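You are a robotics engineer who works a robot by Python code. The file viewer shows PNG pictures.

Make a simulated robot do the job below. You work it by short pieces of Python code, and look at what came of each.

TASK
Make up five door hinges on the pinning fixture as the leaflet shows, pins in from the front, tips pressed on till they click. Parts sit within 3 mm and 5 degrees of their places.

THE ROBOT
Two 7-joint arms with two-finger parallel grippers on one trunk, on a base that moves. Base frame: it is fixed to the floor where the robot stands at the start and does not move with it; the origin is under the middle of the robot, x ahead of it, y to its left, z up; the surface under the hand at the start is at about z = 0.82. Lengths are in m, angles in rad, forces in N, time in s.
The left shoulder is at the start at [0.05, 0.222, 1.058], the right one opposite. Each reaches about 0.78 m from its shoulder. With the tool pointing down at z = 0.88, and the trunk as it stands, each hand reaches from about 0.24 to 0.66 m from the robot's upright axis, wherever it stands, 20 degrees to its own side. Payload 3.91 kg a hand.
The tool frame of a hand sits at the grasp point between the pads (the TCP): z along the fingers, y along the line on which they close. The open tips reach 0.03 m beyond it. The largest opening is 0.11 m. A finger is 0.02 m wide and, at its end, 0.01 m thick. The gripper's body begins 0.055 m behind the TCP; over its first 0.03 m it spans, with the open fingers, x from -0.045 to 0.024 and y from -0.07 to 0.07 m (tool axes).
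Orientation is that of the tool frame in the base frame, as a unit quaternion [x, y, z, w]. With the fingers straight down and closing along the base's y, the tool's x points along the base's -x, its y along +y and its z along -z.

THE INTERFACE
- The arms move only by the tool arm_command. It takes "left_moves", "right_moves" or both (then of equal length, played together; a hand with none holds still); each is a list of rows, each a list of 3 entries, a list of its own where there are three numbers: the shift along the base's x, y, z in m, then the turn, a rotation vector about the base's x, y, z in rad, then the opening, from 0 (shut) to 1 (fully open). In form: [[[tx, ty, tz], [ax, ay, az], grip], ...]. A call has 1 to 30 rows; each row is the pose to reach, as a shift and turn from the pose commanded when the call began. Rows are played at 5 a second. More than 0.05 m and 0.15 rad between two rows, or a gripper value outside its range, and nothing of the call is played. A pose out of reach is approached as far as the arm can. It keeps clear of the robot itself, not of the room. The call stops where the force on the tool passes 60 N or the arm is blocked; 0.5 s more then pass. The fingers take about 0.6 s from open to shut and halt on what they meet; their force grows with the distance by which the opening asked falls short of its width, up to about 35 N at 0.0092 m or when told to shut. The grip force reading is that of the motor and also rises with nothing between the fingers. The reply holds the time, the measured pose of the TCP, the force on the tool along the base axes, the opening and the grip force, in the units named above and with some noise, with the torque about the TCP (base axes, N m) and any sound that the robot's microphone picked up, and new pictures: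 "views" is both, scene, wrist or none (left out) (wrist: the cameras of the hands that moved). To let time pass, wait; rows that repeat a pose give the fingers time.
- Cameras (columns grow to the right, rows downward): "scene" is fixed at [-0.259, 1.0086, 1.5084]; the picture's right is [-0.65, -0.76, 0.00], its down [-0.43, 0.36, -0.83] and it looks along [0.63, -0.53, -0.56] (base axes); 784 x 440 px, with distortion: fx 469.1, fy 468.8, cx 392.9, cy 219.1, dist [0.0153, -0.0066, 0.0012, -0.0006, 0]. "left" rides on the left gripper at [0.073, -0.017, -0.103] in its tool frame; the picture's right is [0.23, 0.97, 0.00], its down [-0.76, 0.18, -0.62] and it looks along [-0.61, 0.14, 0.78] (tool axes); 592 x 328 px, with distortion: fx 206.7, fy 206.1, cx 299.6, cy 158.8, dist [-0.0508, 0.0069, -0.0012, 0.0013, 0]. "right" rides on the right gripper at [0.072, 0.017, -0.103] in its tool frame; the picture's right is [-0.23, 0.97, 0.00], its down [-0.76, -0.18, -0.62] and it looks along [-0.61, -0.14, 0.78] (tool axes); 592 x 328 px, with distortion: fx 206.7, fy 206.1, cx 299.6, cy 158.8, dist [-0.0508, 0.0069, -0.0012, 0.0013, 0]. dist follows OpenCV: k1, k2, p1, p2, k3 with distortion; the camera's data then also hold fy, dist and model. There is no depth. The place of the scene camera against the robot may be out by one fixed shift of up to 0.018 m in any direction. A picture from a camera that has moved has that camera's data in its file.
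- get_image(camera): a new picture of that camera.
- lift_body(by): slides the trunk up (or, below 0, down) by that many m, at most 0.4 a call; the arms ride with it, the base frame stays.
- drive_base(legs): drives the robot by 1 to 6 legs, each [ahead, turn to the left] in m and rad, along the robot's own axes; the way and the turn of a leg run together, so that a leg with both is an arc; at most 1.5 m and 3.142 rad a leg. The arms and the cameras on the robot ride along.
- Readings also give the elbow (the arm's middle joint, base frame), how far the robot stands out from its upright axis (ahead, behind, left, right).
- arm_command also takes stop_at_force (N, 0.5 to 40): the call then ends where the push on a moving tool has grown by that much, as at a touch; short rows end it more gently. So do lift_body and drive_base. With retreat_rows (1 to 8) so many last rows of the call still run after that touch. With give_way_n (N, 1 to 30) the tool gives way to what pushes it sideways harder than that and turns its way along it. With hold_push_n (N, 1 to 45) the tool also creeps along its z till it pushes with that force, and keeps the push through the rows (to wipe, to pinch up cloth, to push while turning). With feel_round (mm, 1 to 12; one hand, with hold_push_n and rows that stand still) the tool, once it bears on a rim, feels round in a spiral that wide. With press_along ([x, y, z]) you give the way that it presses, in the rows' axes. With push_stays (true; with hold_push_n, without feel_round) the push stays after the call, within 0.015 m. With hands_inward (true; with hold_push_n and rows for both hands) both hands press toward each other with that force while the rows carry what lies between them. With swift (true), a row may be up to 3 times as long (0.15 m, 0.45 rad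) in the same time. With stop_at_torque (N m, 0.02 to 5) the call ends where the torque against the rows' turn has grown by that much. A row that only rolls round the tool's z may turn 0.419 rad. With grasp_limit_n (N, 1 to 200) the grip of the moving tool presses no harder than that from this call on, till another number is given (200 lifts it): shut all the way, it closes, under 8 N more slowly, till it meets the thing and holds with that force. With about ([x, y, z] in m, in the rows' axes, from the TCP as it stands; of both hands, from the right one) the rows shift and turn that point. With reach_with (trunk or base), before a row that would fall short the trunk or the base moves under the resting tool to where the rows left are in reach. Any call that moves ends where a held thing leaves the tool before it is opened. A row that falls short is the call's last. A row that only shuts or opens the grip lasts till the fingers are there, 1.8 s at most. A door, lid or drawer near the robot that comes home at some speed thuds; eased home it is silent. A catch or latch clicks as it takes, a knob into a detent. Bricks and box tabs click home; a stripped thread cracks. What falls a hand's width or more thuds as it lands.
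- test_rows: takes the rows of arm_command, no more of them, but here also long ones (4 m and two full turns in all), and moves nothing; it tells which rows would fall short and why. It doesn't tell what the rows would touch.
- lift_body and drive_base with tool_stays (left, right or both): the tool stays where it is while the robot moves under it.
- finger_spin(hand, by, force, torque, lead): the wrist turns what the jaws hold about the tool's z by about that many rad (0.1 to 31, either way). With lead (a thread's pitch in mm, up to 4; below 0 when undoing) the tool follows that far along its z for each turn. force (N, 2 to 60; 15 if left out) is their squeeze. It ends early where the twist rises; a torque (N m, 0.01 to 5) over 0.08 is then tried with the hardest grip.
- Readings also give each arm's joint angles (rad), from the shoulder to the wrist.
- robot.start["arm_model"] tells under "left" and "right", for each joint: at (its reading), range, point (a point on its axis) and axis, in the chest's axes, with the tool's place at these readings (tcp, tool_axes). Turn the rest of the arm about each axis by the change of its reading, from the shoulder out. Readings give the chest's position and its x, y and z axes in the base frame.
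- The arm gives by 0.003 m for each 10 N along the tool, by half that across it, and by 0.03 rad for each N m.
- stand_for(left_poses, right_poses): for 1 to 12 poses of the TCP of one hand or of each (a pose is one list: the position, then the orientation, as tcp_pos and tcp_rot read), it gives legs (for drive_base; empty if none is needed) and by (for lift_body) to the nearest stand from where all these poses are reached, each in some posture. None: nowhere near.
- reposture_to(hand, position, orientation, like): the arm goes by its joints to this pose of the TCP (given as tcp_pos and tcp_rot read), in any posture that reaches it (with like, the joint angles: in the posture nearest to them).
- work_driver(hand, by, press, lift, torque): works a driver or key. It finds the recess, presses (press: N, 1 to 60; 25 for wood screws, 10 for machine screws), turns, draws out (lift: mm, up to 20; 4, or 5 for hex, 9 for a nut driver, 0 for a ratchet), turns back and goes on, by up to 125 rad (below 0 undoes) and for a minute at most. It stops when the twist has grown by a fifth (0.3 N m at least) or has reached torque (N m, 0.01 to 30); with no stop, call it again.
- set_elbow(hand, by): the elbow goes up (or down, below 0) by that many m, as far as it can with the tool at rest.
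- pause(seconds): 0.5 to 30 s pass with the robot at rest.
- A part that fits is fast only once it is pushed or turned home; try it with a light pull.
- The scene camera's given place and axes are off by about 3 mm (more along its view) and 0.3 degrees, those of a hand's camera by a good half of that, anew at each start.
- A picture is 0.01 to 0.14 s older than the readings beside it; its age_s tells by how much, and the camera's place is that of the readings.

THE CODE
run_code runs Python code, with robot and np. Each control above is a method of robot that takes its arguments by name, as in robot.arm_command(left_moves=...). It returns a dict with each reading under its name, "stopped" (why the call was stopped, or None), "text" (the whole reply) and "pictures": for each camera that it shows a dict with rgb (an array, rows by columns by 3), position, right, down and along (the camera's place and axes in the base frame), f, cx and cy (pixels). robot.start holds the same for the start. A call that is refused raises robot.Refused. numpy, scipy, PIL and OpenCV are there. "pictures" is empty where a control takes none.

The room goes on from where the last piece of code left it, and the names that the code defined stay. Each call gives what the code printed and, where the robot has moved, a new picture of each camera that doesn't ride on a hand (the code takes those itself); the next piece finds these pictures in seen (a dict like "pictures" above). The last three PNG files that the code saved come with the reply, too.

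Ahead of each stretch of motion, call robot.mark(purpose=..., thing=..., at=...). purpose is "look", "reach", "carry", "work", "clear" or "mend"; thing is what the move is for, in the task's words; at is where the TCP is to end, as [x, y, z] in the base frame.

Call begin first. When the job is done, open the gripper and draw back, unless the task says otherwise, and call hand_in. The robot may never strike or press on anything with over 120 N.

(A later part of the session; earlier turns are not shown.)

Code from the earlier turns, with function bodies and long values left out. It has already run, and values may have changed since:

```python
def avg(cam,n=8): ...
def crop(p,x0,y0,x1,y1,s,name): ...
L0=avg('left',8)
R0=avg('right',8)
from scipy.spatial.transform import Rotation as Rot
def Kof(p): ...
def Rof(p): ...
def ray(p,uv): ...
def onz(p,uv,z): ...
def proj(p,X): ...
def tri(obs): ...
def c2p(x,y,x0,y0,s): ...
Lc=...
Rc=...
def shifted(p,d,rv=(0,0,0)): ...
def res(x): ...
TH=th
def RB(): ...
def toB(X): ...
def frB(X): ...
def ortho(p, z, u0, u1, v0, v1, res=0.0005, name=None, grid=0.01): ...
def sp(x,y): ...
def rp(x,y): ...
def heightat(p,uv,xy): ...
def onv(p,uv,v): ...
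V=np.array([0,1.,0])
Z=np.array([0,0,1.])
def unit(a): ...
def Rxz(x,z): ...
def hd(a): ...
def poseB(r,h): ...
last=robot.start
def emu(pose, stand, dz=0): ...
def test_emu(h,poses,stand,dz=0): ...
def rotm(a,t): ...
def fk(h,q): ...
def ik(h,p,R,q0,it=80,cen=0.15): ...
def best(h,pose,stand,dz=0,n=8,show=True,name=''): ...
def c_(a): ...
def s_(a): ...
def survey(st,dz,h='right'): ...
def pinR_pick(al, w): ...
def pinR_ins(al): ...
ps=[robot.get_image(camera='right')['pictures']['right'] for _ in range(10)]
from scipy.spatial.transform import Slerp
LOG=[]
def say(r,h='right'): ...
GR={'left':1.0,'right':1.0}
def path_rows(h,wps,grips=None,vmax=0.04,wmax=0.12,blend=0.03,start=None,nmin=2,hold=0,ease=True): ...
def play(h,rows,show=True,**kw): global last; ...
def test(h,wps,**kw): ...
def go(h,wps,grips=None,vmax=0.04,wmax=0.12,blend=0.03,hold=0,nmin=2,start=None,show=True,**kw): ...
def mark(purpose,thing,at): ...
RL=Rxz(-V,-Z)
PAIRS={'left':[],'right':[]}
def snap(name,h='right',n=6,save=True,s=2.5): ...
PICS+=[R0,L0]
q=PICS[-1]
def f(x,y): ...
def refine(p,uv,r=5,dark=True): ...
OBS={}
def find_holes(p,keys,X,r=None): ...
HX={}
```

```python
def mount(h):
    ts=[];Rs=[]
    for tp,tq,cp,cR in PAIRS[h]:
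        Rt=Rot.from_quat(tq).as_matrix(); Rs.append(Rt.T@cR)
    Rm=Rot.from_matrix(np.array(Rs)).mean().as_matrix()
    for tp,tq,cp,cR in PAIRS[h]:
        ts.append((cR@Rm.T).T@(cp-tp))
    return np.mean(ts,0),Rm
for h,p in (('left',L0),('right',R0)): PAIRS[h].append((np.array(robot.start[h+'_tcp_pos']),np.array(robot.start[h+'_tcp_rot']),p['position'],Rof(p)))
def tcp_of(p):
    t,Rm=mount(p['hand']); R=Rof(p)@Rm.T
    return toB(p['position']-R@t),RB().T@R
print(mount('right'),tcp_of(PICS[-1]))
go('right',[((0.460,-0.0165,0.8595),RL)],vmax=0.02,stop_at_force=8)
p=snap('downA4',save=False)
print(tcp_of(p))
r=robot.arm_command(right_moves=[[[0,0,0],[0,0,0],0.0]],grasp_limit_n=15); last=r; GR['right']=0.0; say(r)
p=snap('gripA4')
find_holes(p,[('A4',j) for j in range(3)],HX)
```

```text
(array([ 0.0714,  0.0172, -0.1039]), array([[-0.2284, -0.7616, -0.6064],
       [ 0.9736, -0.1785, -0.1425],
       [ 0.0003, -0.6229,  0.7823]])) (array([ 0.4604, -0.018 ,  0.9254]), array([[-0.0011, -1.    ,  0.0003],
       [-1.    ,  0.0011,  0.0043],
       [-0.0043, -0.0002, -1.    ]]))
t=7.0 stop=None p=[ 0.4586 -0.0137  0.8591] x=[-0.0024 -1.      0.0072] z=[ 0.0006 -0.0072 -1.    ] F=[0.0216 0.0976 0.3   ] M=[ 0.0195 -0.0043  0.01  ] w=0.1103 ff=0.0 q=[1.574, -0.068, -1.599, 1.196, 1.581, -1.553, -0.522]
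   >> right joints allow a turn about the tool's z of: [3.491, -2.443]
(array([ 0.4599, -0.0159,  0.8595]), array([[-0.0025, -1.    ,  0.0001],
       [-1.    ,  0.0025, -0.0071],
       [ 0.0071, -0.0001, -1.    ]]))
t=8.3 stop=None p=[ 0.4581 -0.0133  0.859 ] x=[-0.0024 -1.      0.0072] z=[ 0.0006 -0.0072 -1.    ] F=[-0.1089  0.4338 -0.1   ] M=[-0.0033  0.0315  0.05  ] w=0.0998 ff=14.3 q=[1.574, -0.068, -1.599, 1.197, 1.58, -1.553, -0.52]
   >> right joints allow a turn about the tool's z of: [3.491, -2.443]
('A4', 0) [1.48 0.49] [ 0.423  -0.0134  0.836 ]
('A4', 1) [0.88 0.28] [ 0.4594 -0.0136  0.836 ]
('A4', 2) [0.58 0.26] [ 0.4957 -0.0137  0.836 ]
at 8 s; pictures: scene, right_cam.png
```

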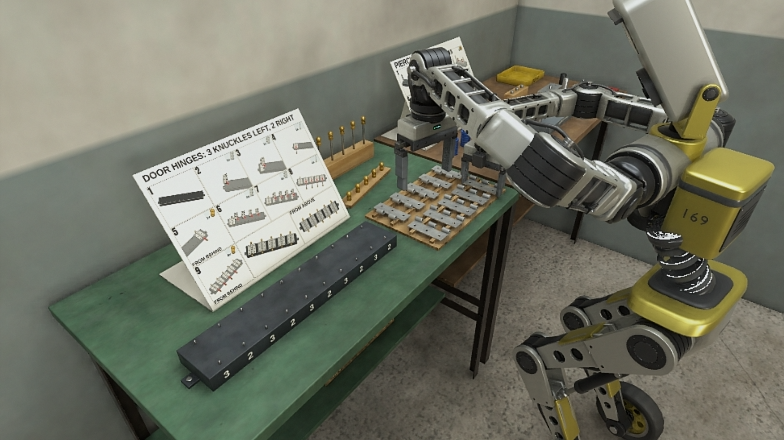

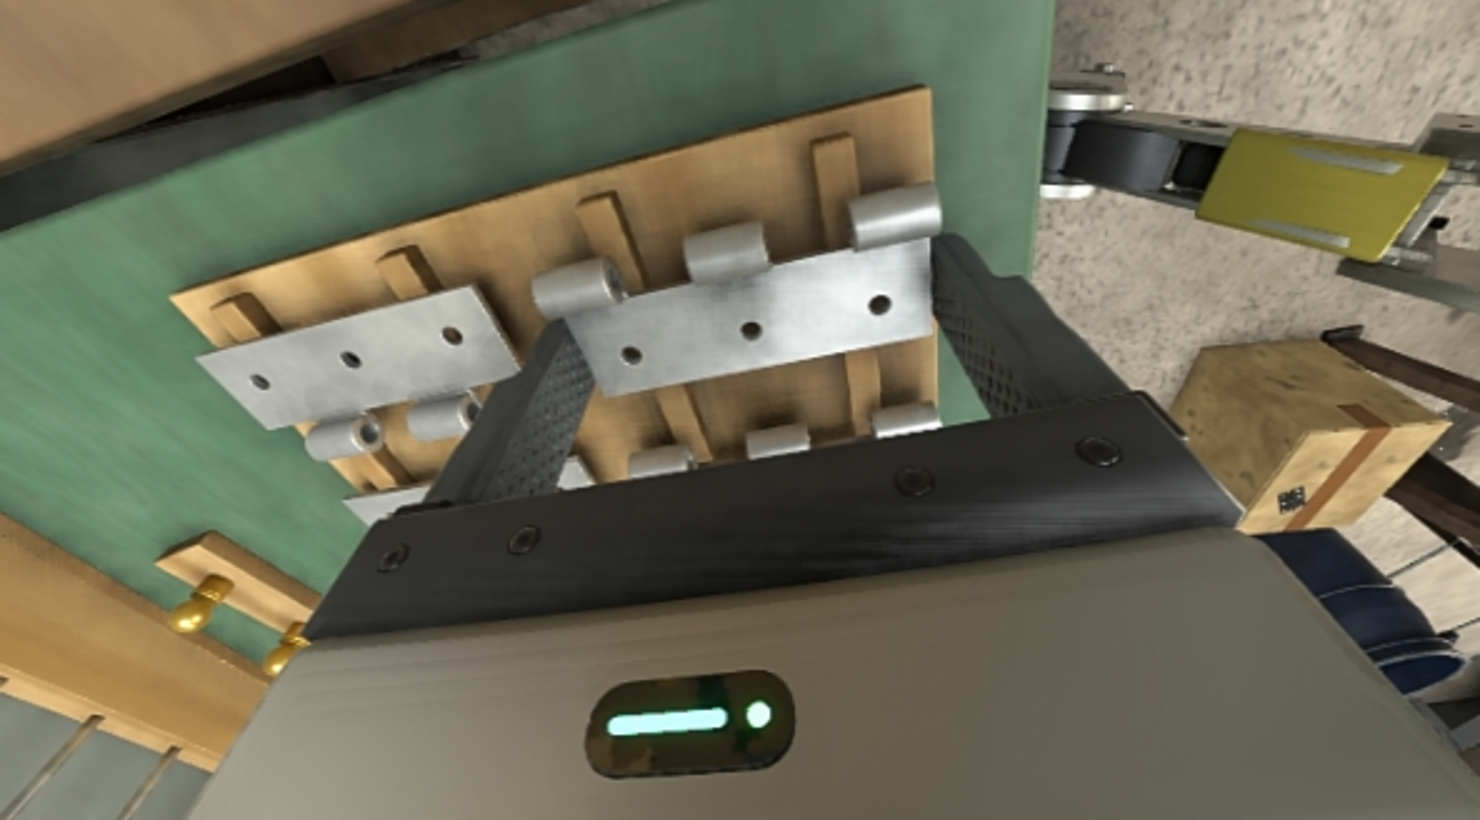

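```python
for t in LOG: print(t,'\n')
def fkB(r,h='right'):
    p,R,_,_=fk(h,np.array(r[h+'_joint angles'])); C=np.array(r['chest axes']).T
    return toB(C@p+r['chest position']),RB().T@C@R
print(fkB(last))
for tp,tq,cp,cR in PAIRS['right']:
    Rt=Rot.from_quat(tq).as_matrix(); print(Rt.T@(cp-tp),Rot.from_matrix(Rt.T@cR).as_rotvec())
for p in PICS[2:]: print(p['name'],toB(p['position']),p['age_s'])
```

```text
time_s: 3.9
left_tcp_pos: [0.3168, 0.4424, 1.079]
left_tcp_rot: [0.0, 1.0, 0.001, 0.001]
left_wrist_force: [0.7, -0.2, 0.6]
left_moment: [0.01, 0.0, 0.01]
left_width: 0.1101
left_finger_force: 0.0
left_joint angles: [0.213, 2.059, 0.101, 1.751, 2.112, -1.78, 0.211]
left_elbow: [0.0395, 0.4835, 1.1974]
right_tcp_pos: [0.4534, 0.0822, 0.9254]
right_tcp_rot: [0.78, -0.626, -0.002, -0.002]
right_wrist_force: [0.0, 0.3, -0.1]
right_moment: [0.01, 0.04, 0.0]
right_width: 0.1103
right_finger_force: 0.0
right_joint angles: [1.672, -0.065, -1.508, 1.18, 1.644, -1.658, -0.536]
right_elbow: [0.343, -0.1808, 1.0884]
right joints allow a turn about the tool's z of: [3.491, -2.443]
trunk travel left (down, up): [-0.3, 0.182]
robot x, y, heading: [0.0021, 0.0028, -0.0]
stands out: [0.524, 0.293, 0.55, 0.293]
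chest position: [0.0006, 0.0011, 1.0566]
chest axes: [[1.0, 0.0, 0.0], [0.0, 1.0, 0.0], [0.0, 0.0, 1.0]] 

time_s: 7.0
left_tcp_pos: [0.3168, 0.4424, 1.079]
left_tcp_rot: [0.0, 1.0, 0.001, 0.001]
left_wrist_force: [-0.2, 0.6, 0.2]
left_moment: [0.01, -0.02, -0.03]
left_width: 0.1101
left_finger_force: 0.1
left_joint angles: [0.211, 2.061, 0.103, 1.749, 2.114, -1.782, 0.211]
left_elbow: [0.0395, 0.4835, 1.1974]
right_tcp_pos: [0.4507, 0.0857, 0.8591]
right_tcp_rot: [0.779, -0.627, 0.003, 0.002]
right_wrist_force: [0.0, 0.1, 0.3]
right_moment: [0.02, 0.0, 0.01]
right_width: 0.1103
right_finger_force: 0.0
right_joint angles: [1.574, -0.068, -1.599, 1.196, 1.581, -1.553, -0.522]
right_elbow: [0.3451, -0.1797, 1.0567]
right joints allow a turn about the tool's z of: [3.491, -2.443]
trunk travel left (down, up): [-0.3, 0.182]
robot x, y, heading: [0.0021, 0.0028, -0.0]
stands out: [0.523, 0.293, 0.55, 0.293]
chest position: [-0.0001, -0.0002, 1.0544]
chest axes: [[1.0, 0.0, 0.0], [0.0, 1.0, 0.0], [0.0, 0.0, 1.0]] 

(array([ 0.4593, -0.015 ,  0.8578]), array([[-0.0039, -1.    , -0.0001],
       [-1.    ,  0.0039, -0.0087],
       [ 0.0087,  0.0001, -1.    ]]))
[ 0.0716  0.0173 -0.104 ] [-0.4763 -0.6023  1.7264]
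[ 0.0713  0.0171 -0.1038] [-0.4787 -0.6037  1.723 ]
[ 0.0747  0.0151 -0.1045] [-0.4781 -0.6025  1.7251]
[ 0.0747  0.0159 -0.104 ] [-0.4785 -0.6031  1.7254]
hovA4 [ 0.4432 -0.0899  1.029 ] 0.073
downA4 [ 0.4432 -0.0876  0.9641] 0.097
gripA4 [ 0.442  -0.0873  0.9635] 0.098
at 8 s; pictures: none, as the robot has not moved
```

```python
find_holes(PICS[3],[(a,j) for a in ('A4','B4') for j in range(3)],HX)
find_holes(PICS[4],[(a,j) for a in ('B4',) for j in range(3)],HX)
for j in range(3):
    print(toB(tri([(PICS[2],OBS['hovA4',('A4',j)]),(PICS[3],OBS['downA4',('A4',j)]),(R0,c2p(*Rc['A4'][j],270,0,5))])[0]))
crop(PICS[4],110,60,400,200,5.4,'z.png')
```

```text
('A4', 0) [-0.88 -0.07] [ 0.4246 -0.0142  0.836 ]
('A4', 1) [-1.57 -0.18] [ 0.4611 -0.0144  0.836 ]
('A4', 2) [-1.9  -0.05] [ 0.4974 -0.0144  0.836 ]
('B4', 0) [-2.73 -0.15] [ 0.5459 -0.0326  0.836 ]
('B4', 1) [-3.06 -0.03] [ 0.5824 -0.0326  0.836 ]
('B4', 2) [-3.25  0.04] [ 0.6188 -0.0326  0.836 ]
('B4', 0) [-1.03 -0.21] [ 0.5447 -0.0323  0.836 ]
('B4', 1) [-1.38 -0.06] [ 0.5811 -0.0323  0.836 ]
('B4', 2) [-1.56  0.05] [ 0.6174 -0.0323  0.836 ]
[ 0.4241 -0.014   0.836 ]
[ 0.4605 -0.0141  0.8359]
[ 0.4965 -0.0144  0.8363]
at 8 s; pictures: z.png
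```

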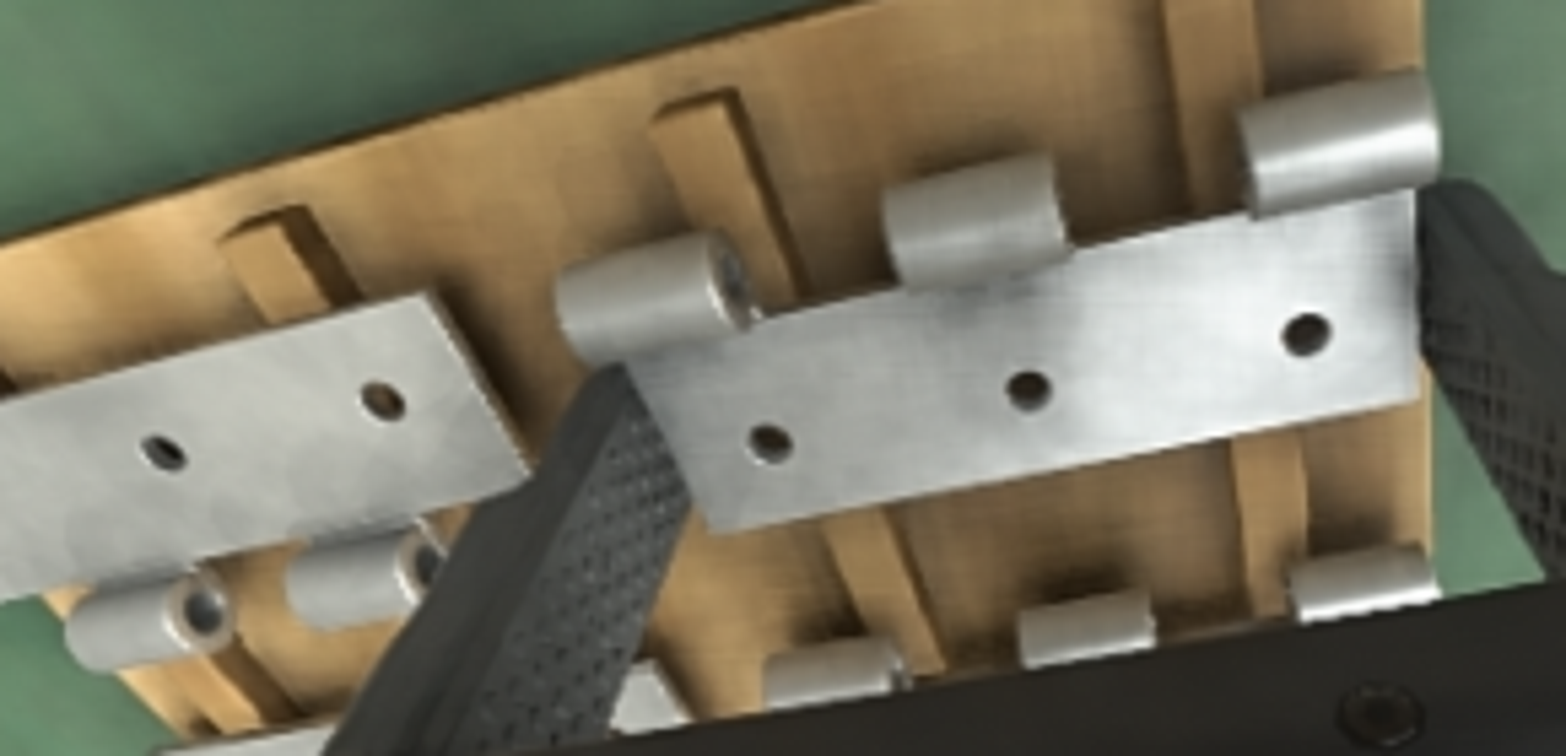

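```python
print(last['text'])
Lx=avg('left',6)
print(Lx['position']-L0['position'],Rot.from_matrix(Rof(Lx)@Rof(L0).T).as_rotvec())
a=L0['rgb'].mean(2)[40:160,280:560].astype(np.float32);b=Lx['rgb'].mean(2)[40:160,280:560].astype(np.float32)
for k in [('A0',0),('A0',1),('A0',2),('B0',0)]:
    uv=c2p(*Lc[k[0]][k[1]],20,30,5.5); print(refine(L0,uv,3.5,'blue'),refine(Lx,uv,3.5,'blue'))
for k in [('B4',0),('B4',1),('B4',2),('A4',0),('A4',1),('A4',2)]: print(k,OBS['downA4',k],OBS['gripA4',k])
for p in PICS[2:]: print(p['position'],Rot.from_matrix(Rof(p)).as_rotvec())
ps=[robot.get_image(camera='right')['pictures']['right'] for _ in range(5)]
for p in ps: print(repr(p['position']),p['along'],p['age_s'])
```

```text
time_s: 8.3
left_tcp_pos: [0.3168, 0.4424, 1.079]
left_tcp_rot: [0.0, 1.0, 0.001, 0.001]
left_wrist_force: [0.0, 0.0, 0.3]
left_mean force: [0.09, -0.17, -0.15]
left_moment: [0.04, 0.03, 0.0]
left_width: 0.1101
left_finger_force: 0.1
left_joint angles: [0.211, 2.061, 0.103, 1.749, 2.114, -1.782, 0.211]
left_elbow: [0.0395, 0.4835, 1.1974]
right_tcp_pos: [0.4502, 0.086, 0.859]
right_tcp_rot: [0.779, -0.627, 0.003, 0.002]
right_wrist_force: [-0.2, 0.4, -0.1]
right_mean force: [0.04, 0.19, -0.07]
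right_moment: [-0.01, 0.03, 0.05]
right_width: 0.0998
right_finger_force: 14.3
right_joint angles: [1.574, -0.068, -1.599, 1.197, 1.58, -1.553, -0.52]
right_elbow: [0.3451, -0.1797, 1.0567]
right joints allow a turn about the tool's z of: [3.491, -2.443]
trunk travel left (down, up): [-0.3, 0.182]
robot x, y, heading: [0.0021, 0.0028, -0.0]
stands out: [0.517, 0.293, 0.55, 0.293]
chest position: [-0.0001, -0.0002, 1.0544]
chest axes: [[1.0, 0.0, 0.0], [0.0, 1.0, 0.0], [0.0, 0.0, 1.0]]
[ 0.0001 -0.      0.    ] [-0.      0.     -0.0001]
[234.4282  69.0773] [234.4361  69.0714]
[238.0701  91.1598] [238.0598  91.1258]
[241.1822 110.5729] [241.1528 110.5583]
[235.6915 133.1814] [235.7466 133.1013]
('B4', 0) [180.9126 133.6313] [180.5434 133.8412]
('B4', 1) [140.3845 143.2739] [140.0256 143.5401]
('B4', 2) [104.0747 152.0241] [103.78  152.354]
('A4', 0) [350.7857 120.8787] [351.4937 121.5867]
('A4', 1) [299.3098 131.08  ] [299.9808 131.7525]
('A4', 2) [251.6432 140.9584] [252.2572 141.5271]
[0.4521 0.008  1.029 ] [0.0206 2.9595 1.0415]
[0.4517 0.0102 0.9641] [0.0216 2.9629 1.024 ]
[0.4504 0.0103 0.9635] [0.0224 2.9625 1.0249]
array([0.4504, 0.0103, 0.9635]) [ 0.011   0.6179 -0.7862] 0.098
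array([0.4504, 0.0103, 0.9635]) [ 0.011   0.6179 -0.7862] 0.098
array([0.4504, 0.0103, 0.9635]) [ 0.011   0.6179 -0.7862] 0.098
array([0.4504, 0.0103, 0.9635]) [ 0.011   0.6179 -0.7862] 0.098
array([0.4504, 0.0103, 0.9635]) [ 0.011   0.6179 -0.7862] 0.098
at 8 s; pictures: none, as the robot has not moved
```

```python
mark('carry','3-knuckle leaf',(0.544,0.8175,0.878))
Rz=lambda a: Rot.from_euler('z',a,degrees=True).as_matrix()
Rx=lambda a: Rot.from_euler('x',a,degrees=True).as_matrix()
Ry=lambda a: Rot.from_euler('y',a,degrees=True).as_matrix()
p0,_=poseB(last,'right')
go('right',[(p0+[0,0,0.035],RL),((0.46,-0.10,0.98),Rz(-54.5)@RL)],vmax=0.035,blend=0.025)
p=snap('lifted',save=False)
print([refine(p,OBS['gripA4',('A4',j)],7,'blue')-OBS['gripA4',('A4',j)] for j in range(3)])
crop(p,0,0,592,328,2,'lift.png')
```

```text
t=11.0 stop=None p=[ 0.4616 -0.0994  0.9796] x=[-0.8112 -0.5847 -0.0036] z=[ 0.0039  0.0008 -1.    ] F=[ 0.1953 -0.0432 -1.    ] M=[-0.0043 -0.0195  0.03  ] w=0.0998 ff=14.1 q=[1.77, 0.168, -1.485, 1.306, 1.73, -1.731, 0.318]
   >> right joints allow a turn about the tool's z of: [3.142, -3.316]
[array([ 0.6193, -0.0506]), array([0.0976, 0.2679]), array([-1.6688,  1.0978])]
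at 11 s; pictures: scene, lift.png
```

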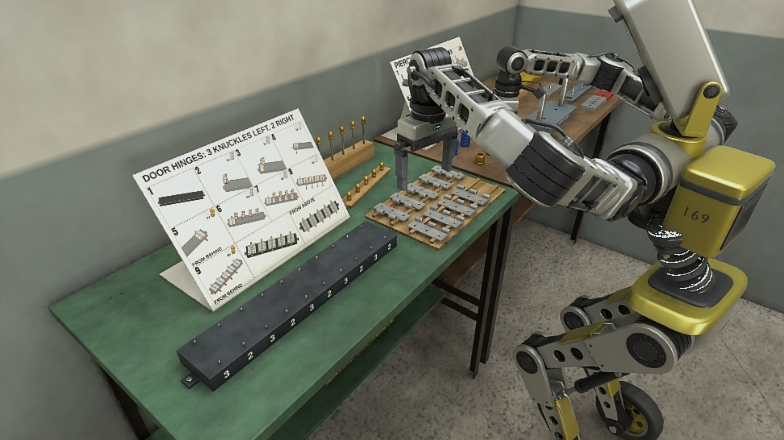

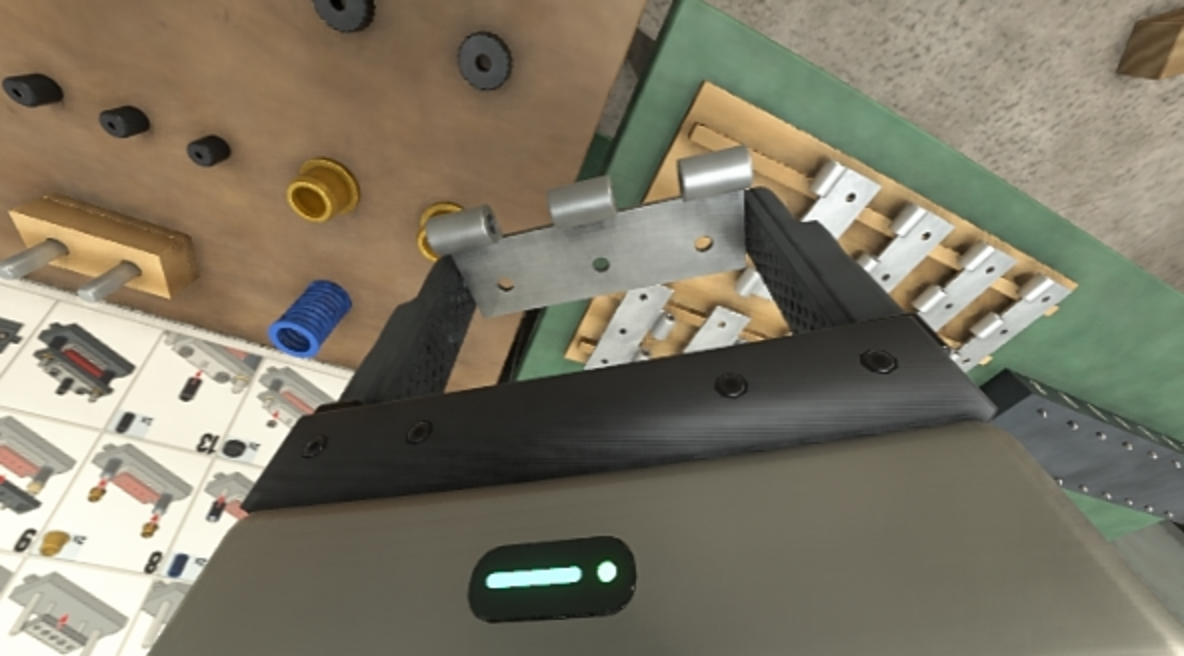

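```python
p=PICS[-1]
crop(p,520,0,592,70,10,'z.png')
print(toB(onz(p,[(559,36),(570,10),(588,39)],0.0)), toB(p['position']))
print(toB(onz(p,[(559,36),(570,10),(588,39)],0.2)))
```

```text
[[ 0.0207  1.0671  0.    ]
 [-0.0622  1.      0.    ]
 [-0.0322  1.2172  0.    ]] [ 0.393  -0.1308  1.0852]
[[0.0893 0.8463 0.2   ]
 [0.0217 0.7916 0.2   ]
 [0.0462 0.9688 0.2   ]]
at 11 s; pictures: z.png
```

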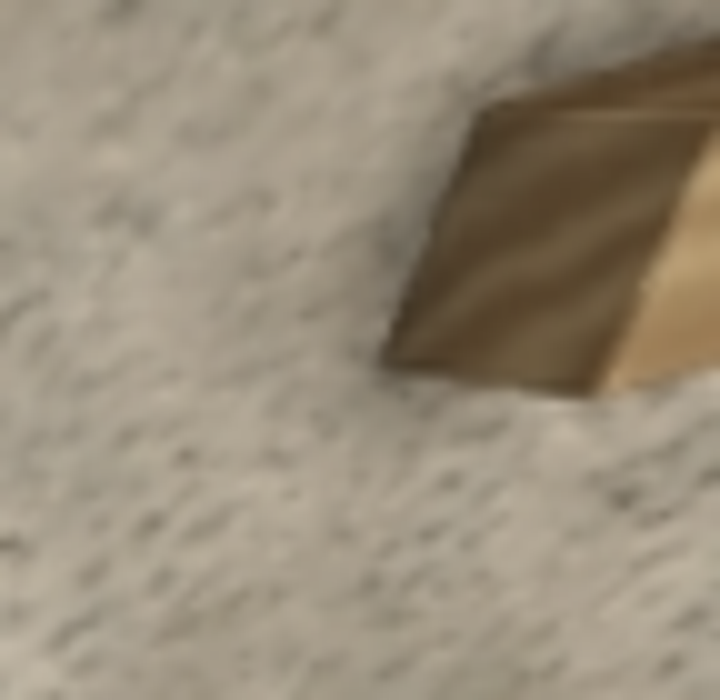

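```python
def standB(r=None):
    r=r or last; x,y,h=r['robot x, y, heading']; return np.r_[toB([x,y,0])[:2],np.degrees(h-TH)]
last=robot.drive_base(legs=[[0,1.699]]); say(last); print(standB(),last['stands out'],last['chest position'])
pl=snap('turnL','left',3); pr=snap('turnR','right',6)
```

```text
t=15.7 stop=None p=[0.0192 0.4723 0.9795] x=[ 0.7204 -0.6936 -0.0033] z=[-0.0045  0.0001 -1.    ] F=[ 0.2065 -0.4554 -1.    ] M=[-0.0195  0.0043  0.02  ] w=0.0998 ff=14.3 q=[1.768, 0.169, -1.485, 1.309, 1.73, -1.731, 0.316]
[ 0.0027  0.0008 87.6754] [0.53, 0.293, 0.552, 0.315] [-0.0011, -0.0007, 1.0612]
at 16 s; pictures: scene, left_cam.png, right_cam.png
```

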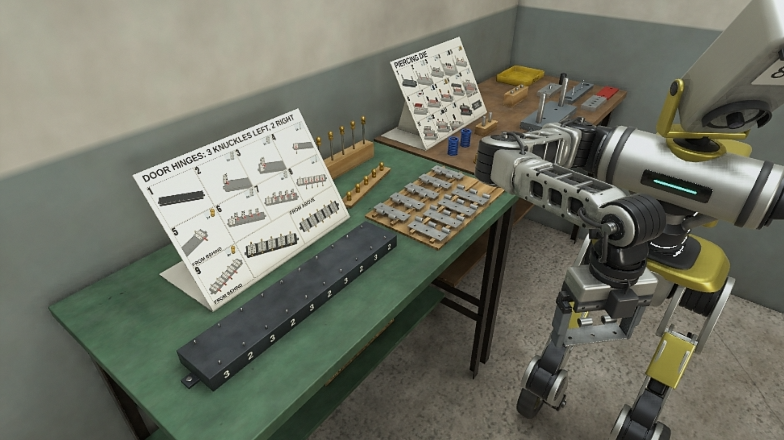

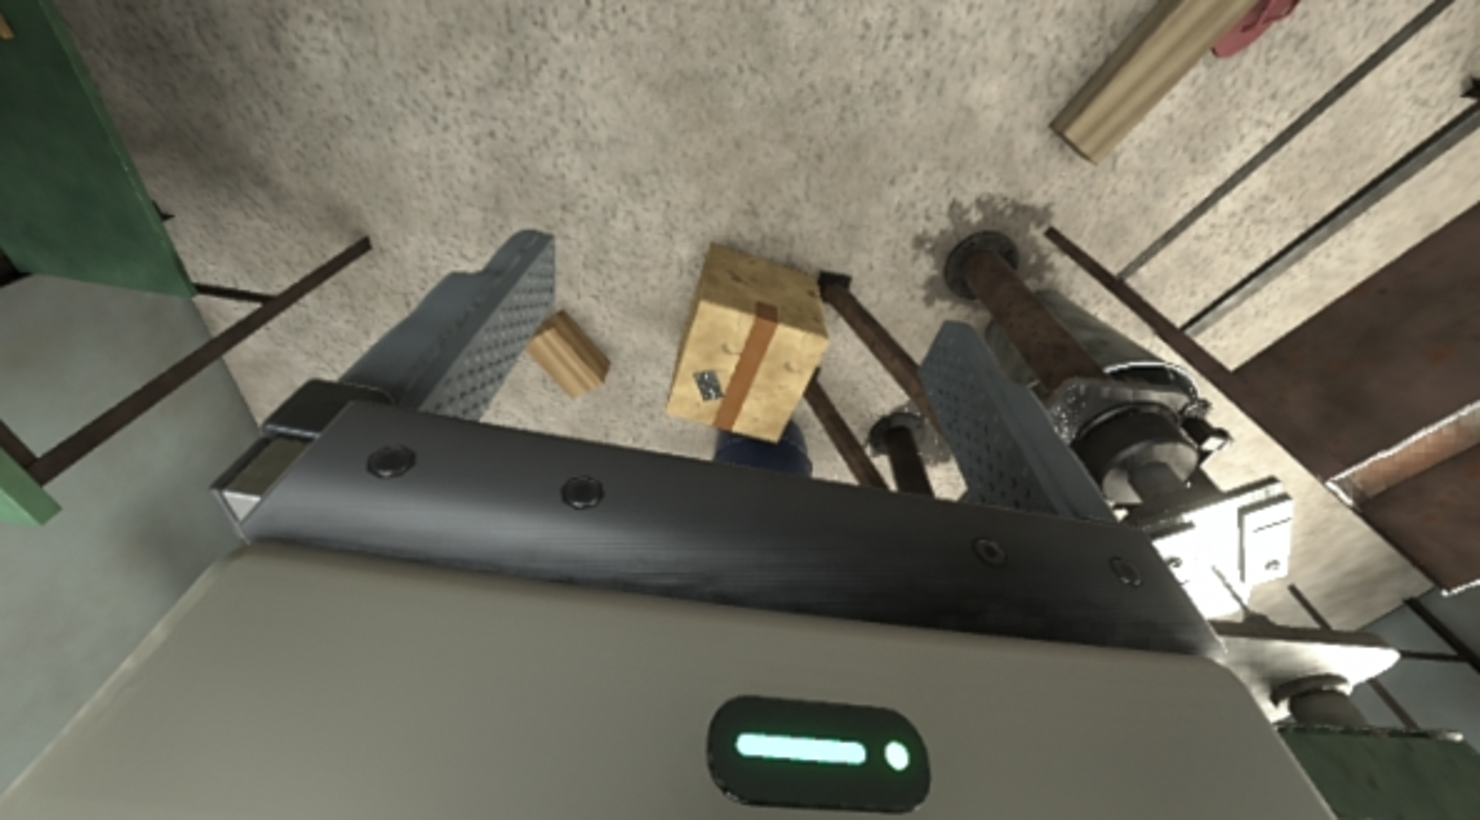

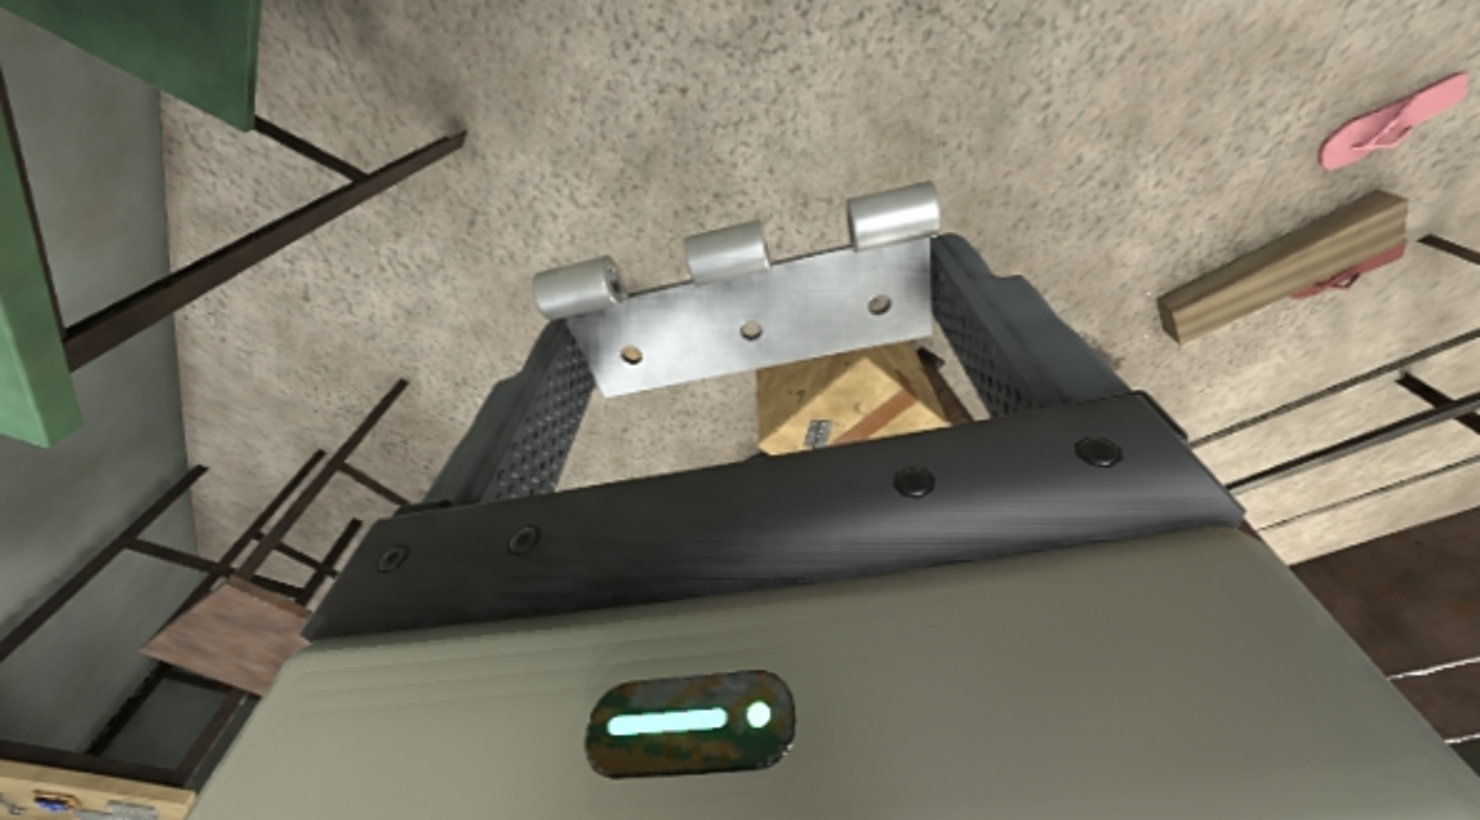

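```python
print('left cam',toB(pl['position']))
for n,uv in [('pedestal',(983,262)),('leg1',(835,280)),('leg2',(812,372)),('ped2',(897,432)),('tableleg',(1052,232)),('box',(712,245)),('box',(822,275)),('timber',(1060,130)),('block',(563,312)),('bench leg',(368,242))]:
    print(n,toB(onz(pl,[f(*uv)],0.0))[0])
pb_=onz(pl,[f(983,262)],0)[0]
for uv in [(1075,385),(1140,450),(1180,540),(1285,490),(1280,575),(1395,655),(1225,640),(1300,740)]:
    X=heightat(pl,f(*uv),pb_[:2]); print(uv,toB(X),[np.round(toB(onz(pl,[f(*uv)],z))[0][:2],2) for z in (0.8,0.9,1.0)])
crop(pl,340,80,592,328,5,'z.png')
```

```text
left cam [-0.4136  0.2604  1.1823]
pedestal [-1.0732  0.6638  0.    ]
leg1 [-0.7306  0.7802  0.    ]
leg2 [-0.7481  1.0642  0.    ]
ped2 [-1.0685  1.2375  0.    ]
tableleg [-1.2017  0.5602  0.    ]
box [-0.4174  0.7477  0.    ]
box [-0.6952  0.7734  0.    ]
timber [-1.1002  0.3534  0.    ]
block [-0.0615  0.9981  0.    ]
bench leg [0.4066 0.887  0.    ]
(1075, 385) [-1.0657  0.6756  0.4852] [array([-0.77,  0.49]), array([-0.68,  0.43]), array([-0.58,  0.37])]
(1140, 450) [-1.0731  0.664   0.6562] [array([-0.89,  0.55]), array([-0.77,  0.48]), array([-0.64,  0.4 ])]
(1180, 540) [-1.0565  0.6889  0.7993] [array([-1.06,  0.69]), array([-0.89,  0.58]), array([-0.72,  0.46])]
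(1285, 490) [-1.1119  0.579   0.8025] [array([-1.12,  0.58]), array([-0.93,  0.5 ]), array([-0.75,  0.41])]
(1280, 575) [-1.088   0.6374  0.8808] [array([-1.27,  0.74]), array([-1.05,  0.61]), array([-0.82,  0.49])]
(1395, 655) [-1.1002  0.611   0.9833] [array([-1.73,  0.93]), array([-1.39,  0.76]), array([-1.04,  0.58])]
(1225, 640) [-1.0416  0.7081  0.9233] [array([-1.34,  0.92]), array([-1.1 ,  0.75]), array([-0.86,  0.58])]
(1300, 740) [-1.044   0.7052  1.0262] [array([-1.96,  1.35]), array([-1.55,  1.06]), array([-1.15,  0.78])]
at 16 s; pictures: z.png
```

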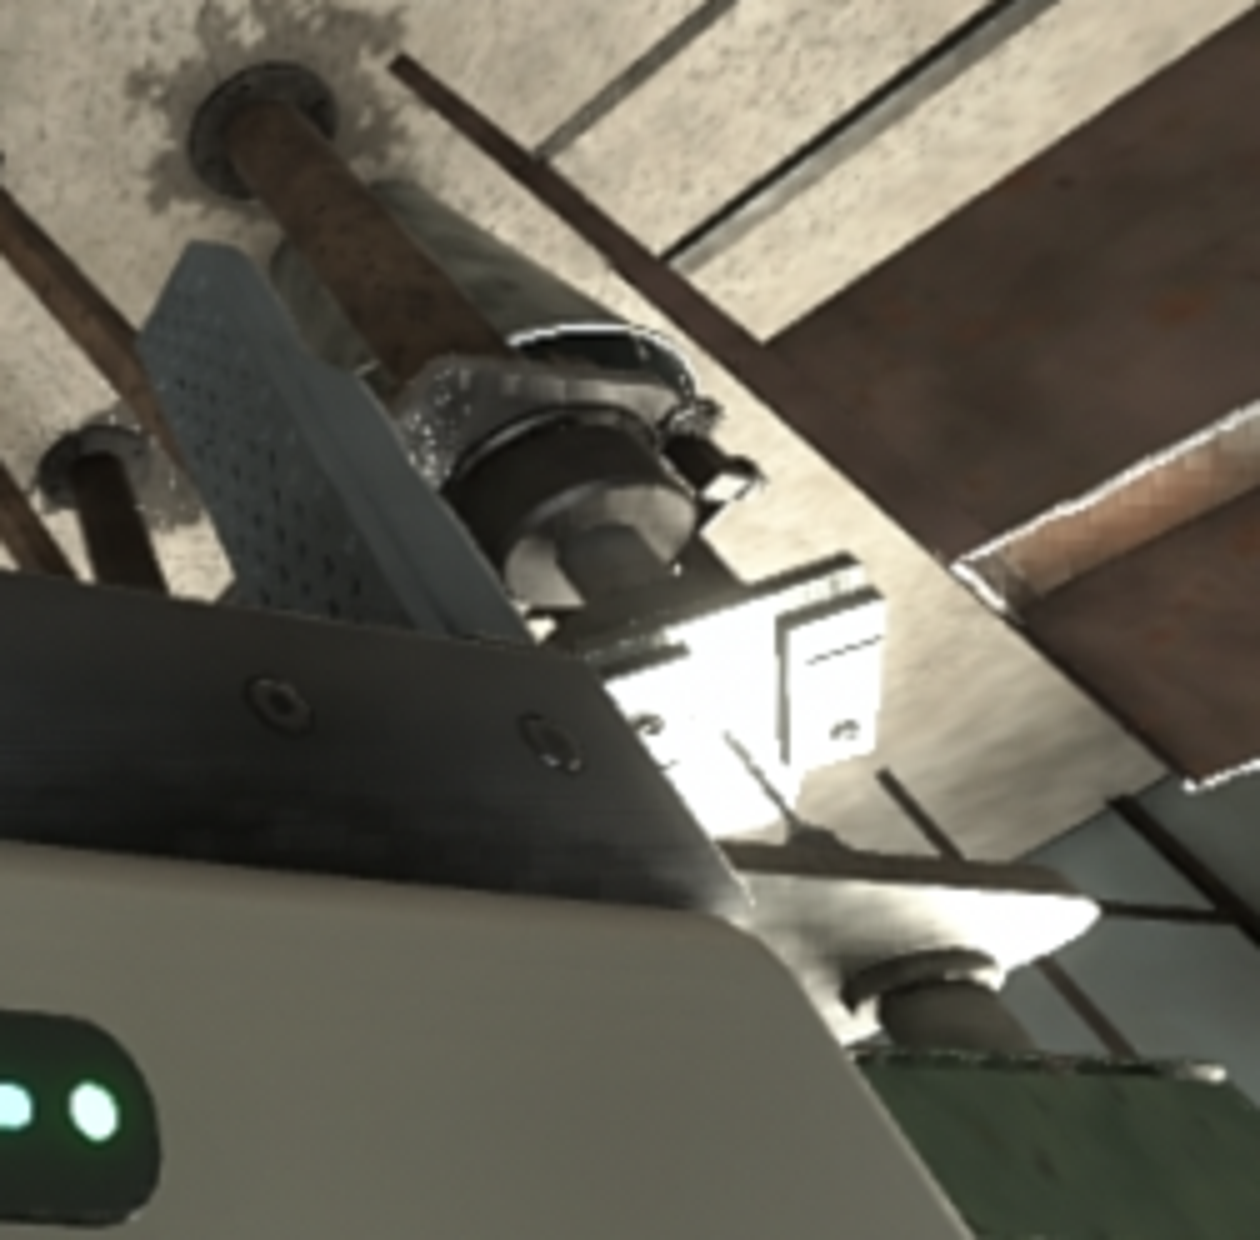

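```python
last=robot.drive_base(legs=[[0.495,np.radians(-5.2)],[0,np.radians(-39.5)]]); say(last); print(standB(),last['stands out'],last['chest position'])
pr=snap('stand1','right',6)
```

```text
t=20.6 stop=None p=[0.3889 0.8239 0.9792] x=[ 0.026  -0.9997 -0.0016] z=[-0.0013  0.0015 -1.    ] F=[-0.6186  0.4442 -1.8   ] M=[0. 0. 0.] w=0.0998 ff=14.3 q=[1.766, 0.168, -1.485, 1.306, 1.728, -1.731, 0.314]
[ 0.0432  0.5003 43.042 ] [0.53, 0.293, 0.552, 0.314] [-0.0645, 0.4988, 1.0602]
at 21 s; pictures: scene, right_cam.png
```

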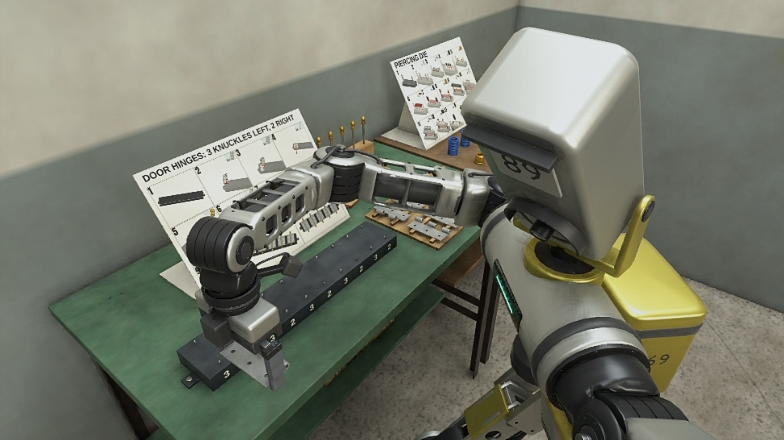

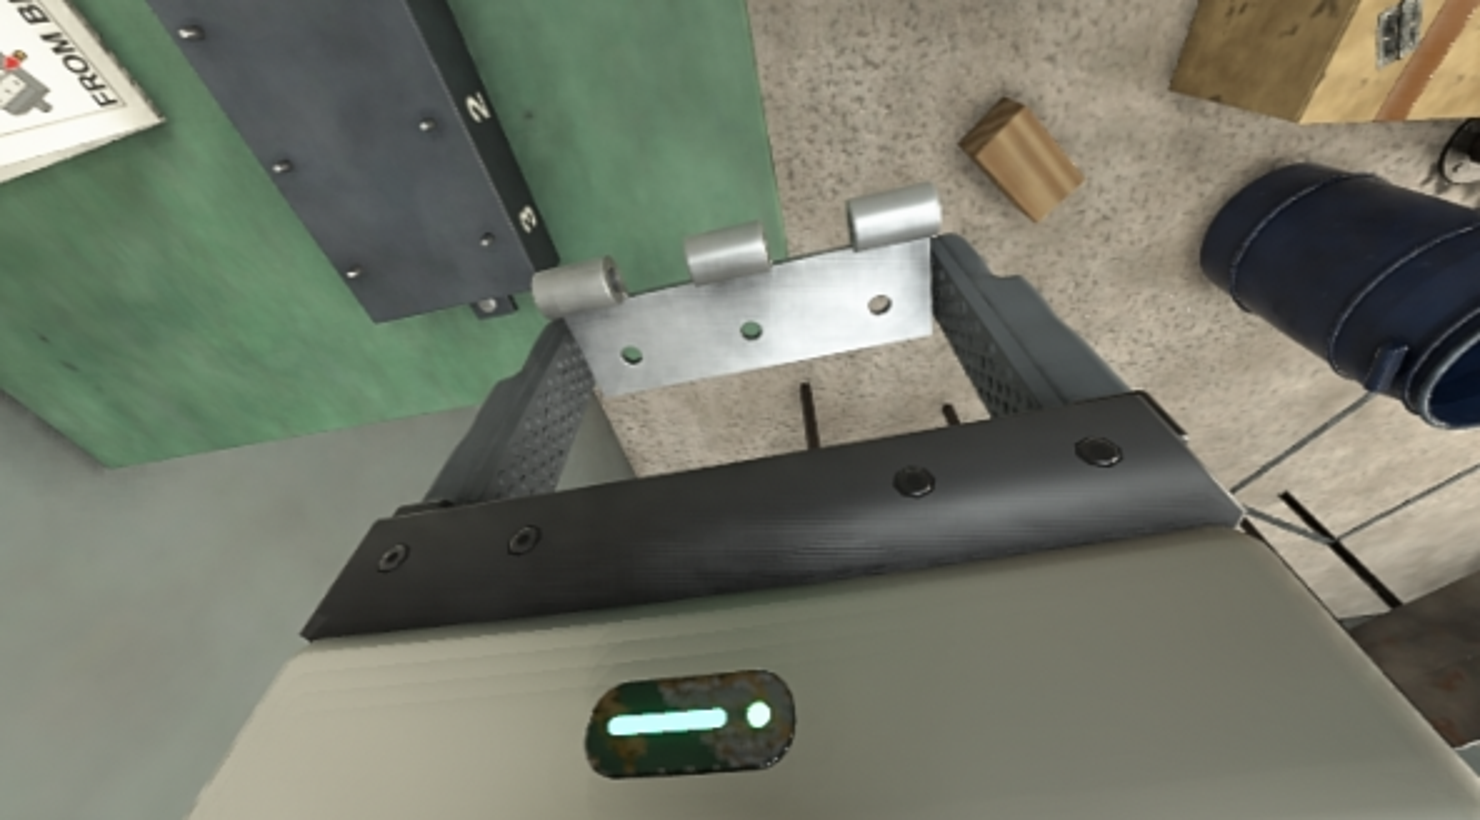

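```python
test('right',[((0.5444,0.8133,0.897),RL),((0.5444,0.8133,0.878),RL)])
mark('carry','3-knuckle leaf',(0.5444,0.8133,0.878))
go('right',[((0.535,0.8133,0.92),RL),((0.5444,0.8133,0.897),RL)],blend=0.02)
pr=snap('hov1A','right',8); print(tcp_of(pr))
crop(PICS[-2],60,0,230,140,9,'z.png')
```

```text
TEST: every row is in reach
t=22.4 stop=None p=[0.545  0.8149 0.8968] x=[ 0.002  -1.      0.0031] z=[ 0.0025 -0.0031 -1.    ] F=[ 0.3137  0.9548 -0.6   ] M=[-0.0043 -0.0195 -0.03  ] w=0.0998 ff=14.2 q=[1.607, 0.251, -1.541, 0.93, 1.573, -1.625, -0.143]
   >> right joints allow a turn about the tool's z of: [3.142, -2.793]
(array([0.5438, 0.8148, 0.8951]), array([[ 0.0027, -1.    ,  0.0025],
       [-1.    , -0.0027, -0.0023],
       [ 0.0023, -0.0025, -1.    ]]))
at 22 s; pictures: scene, right_cam.png, z.png
```

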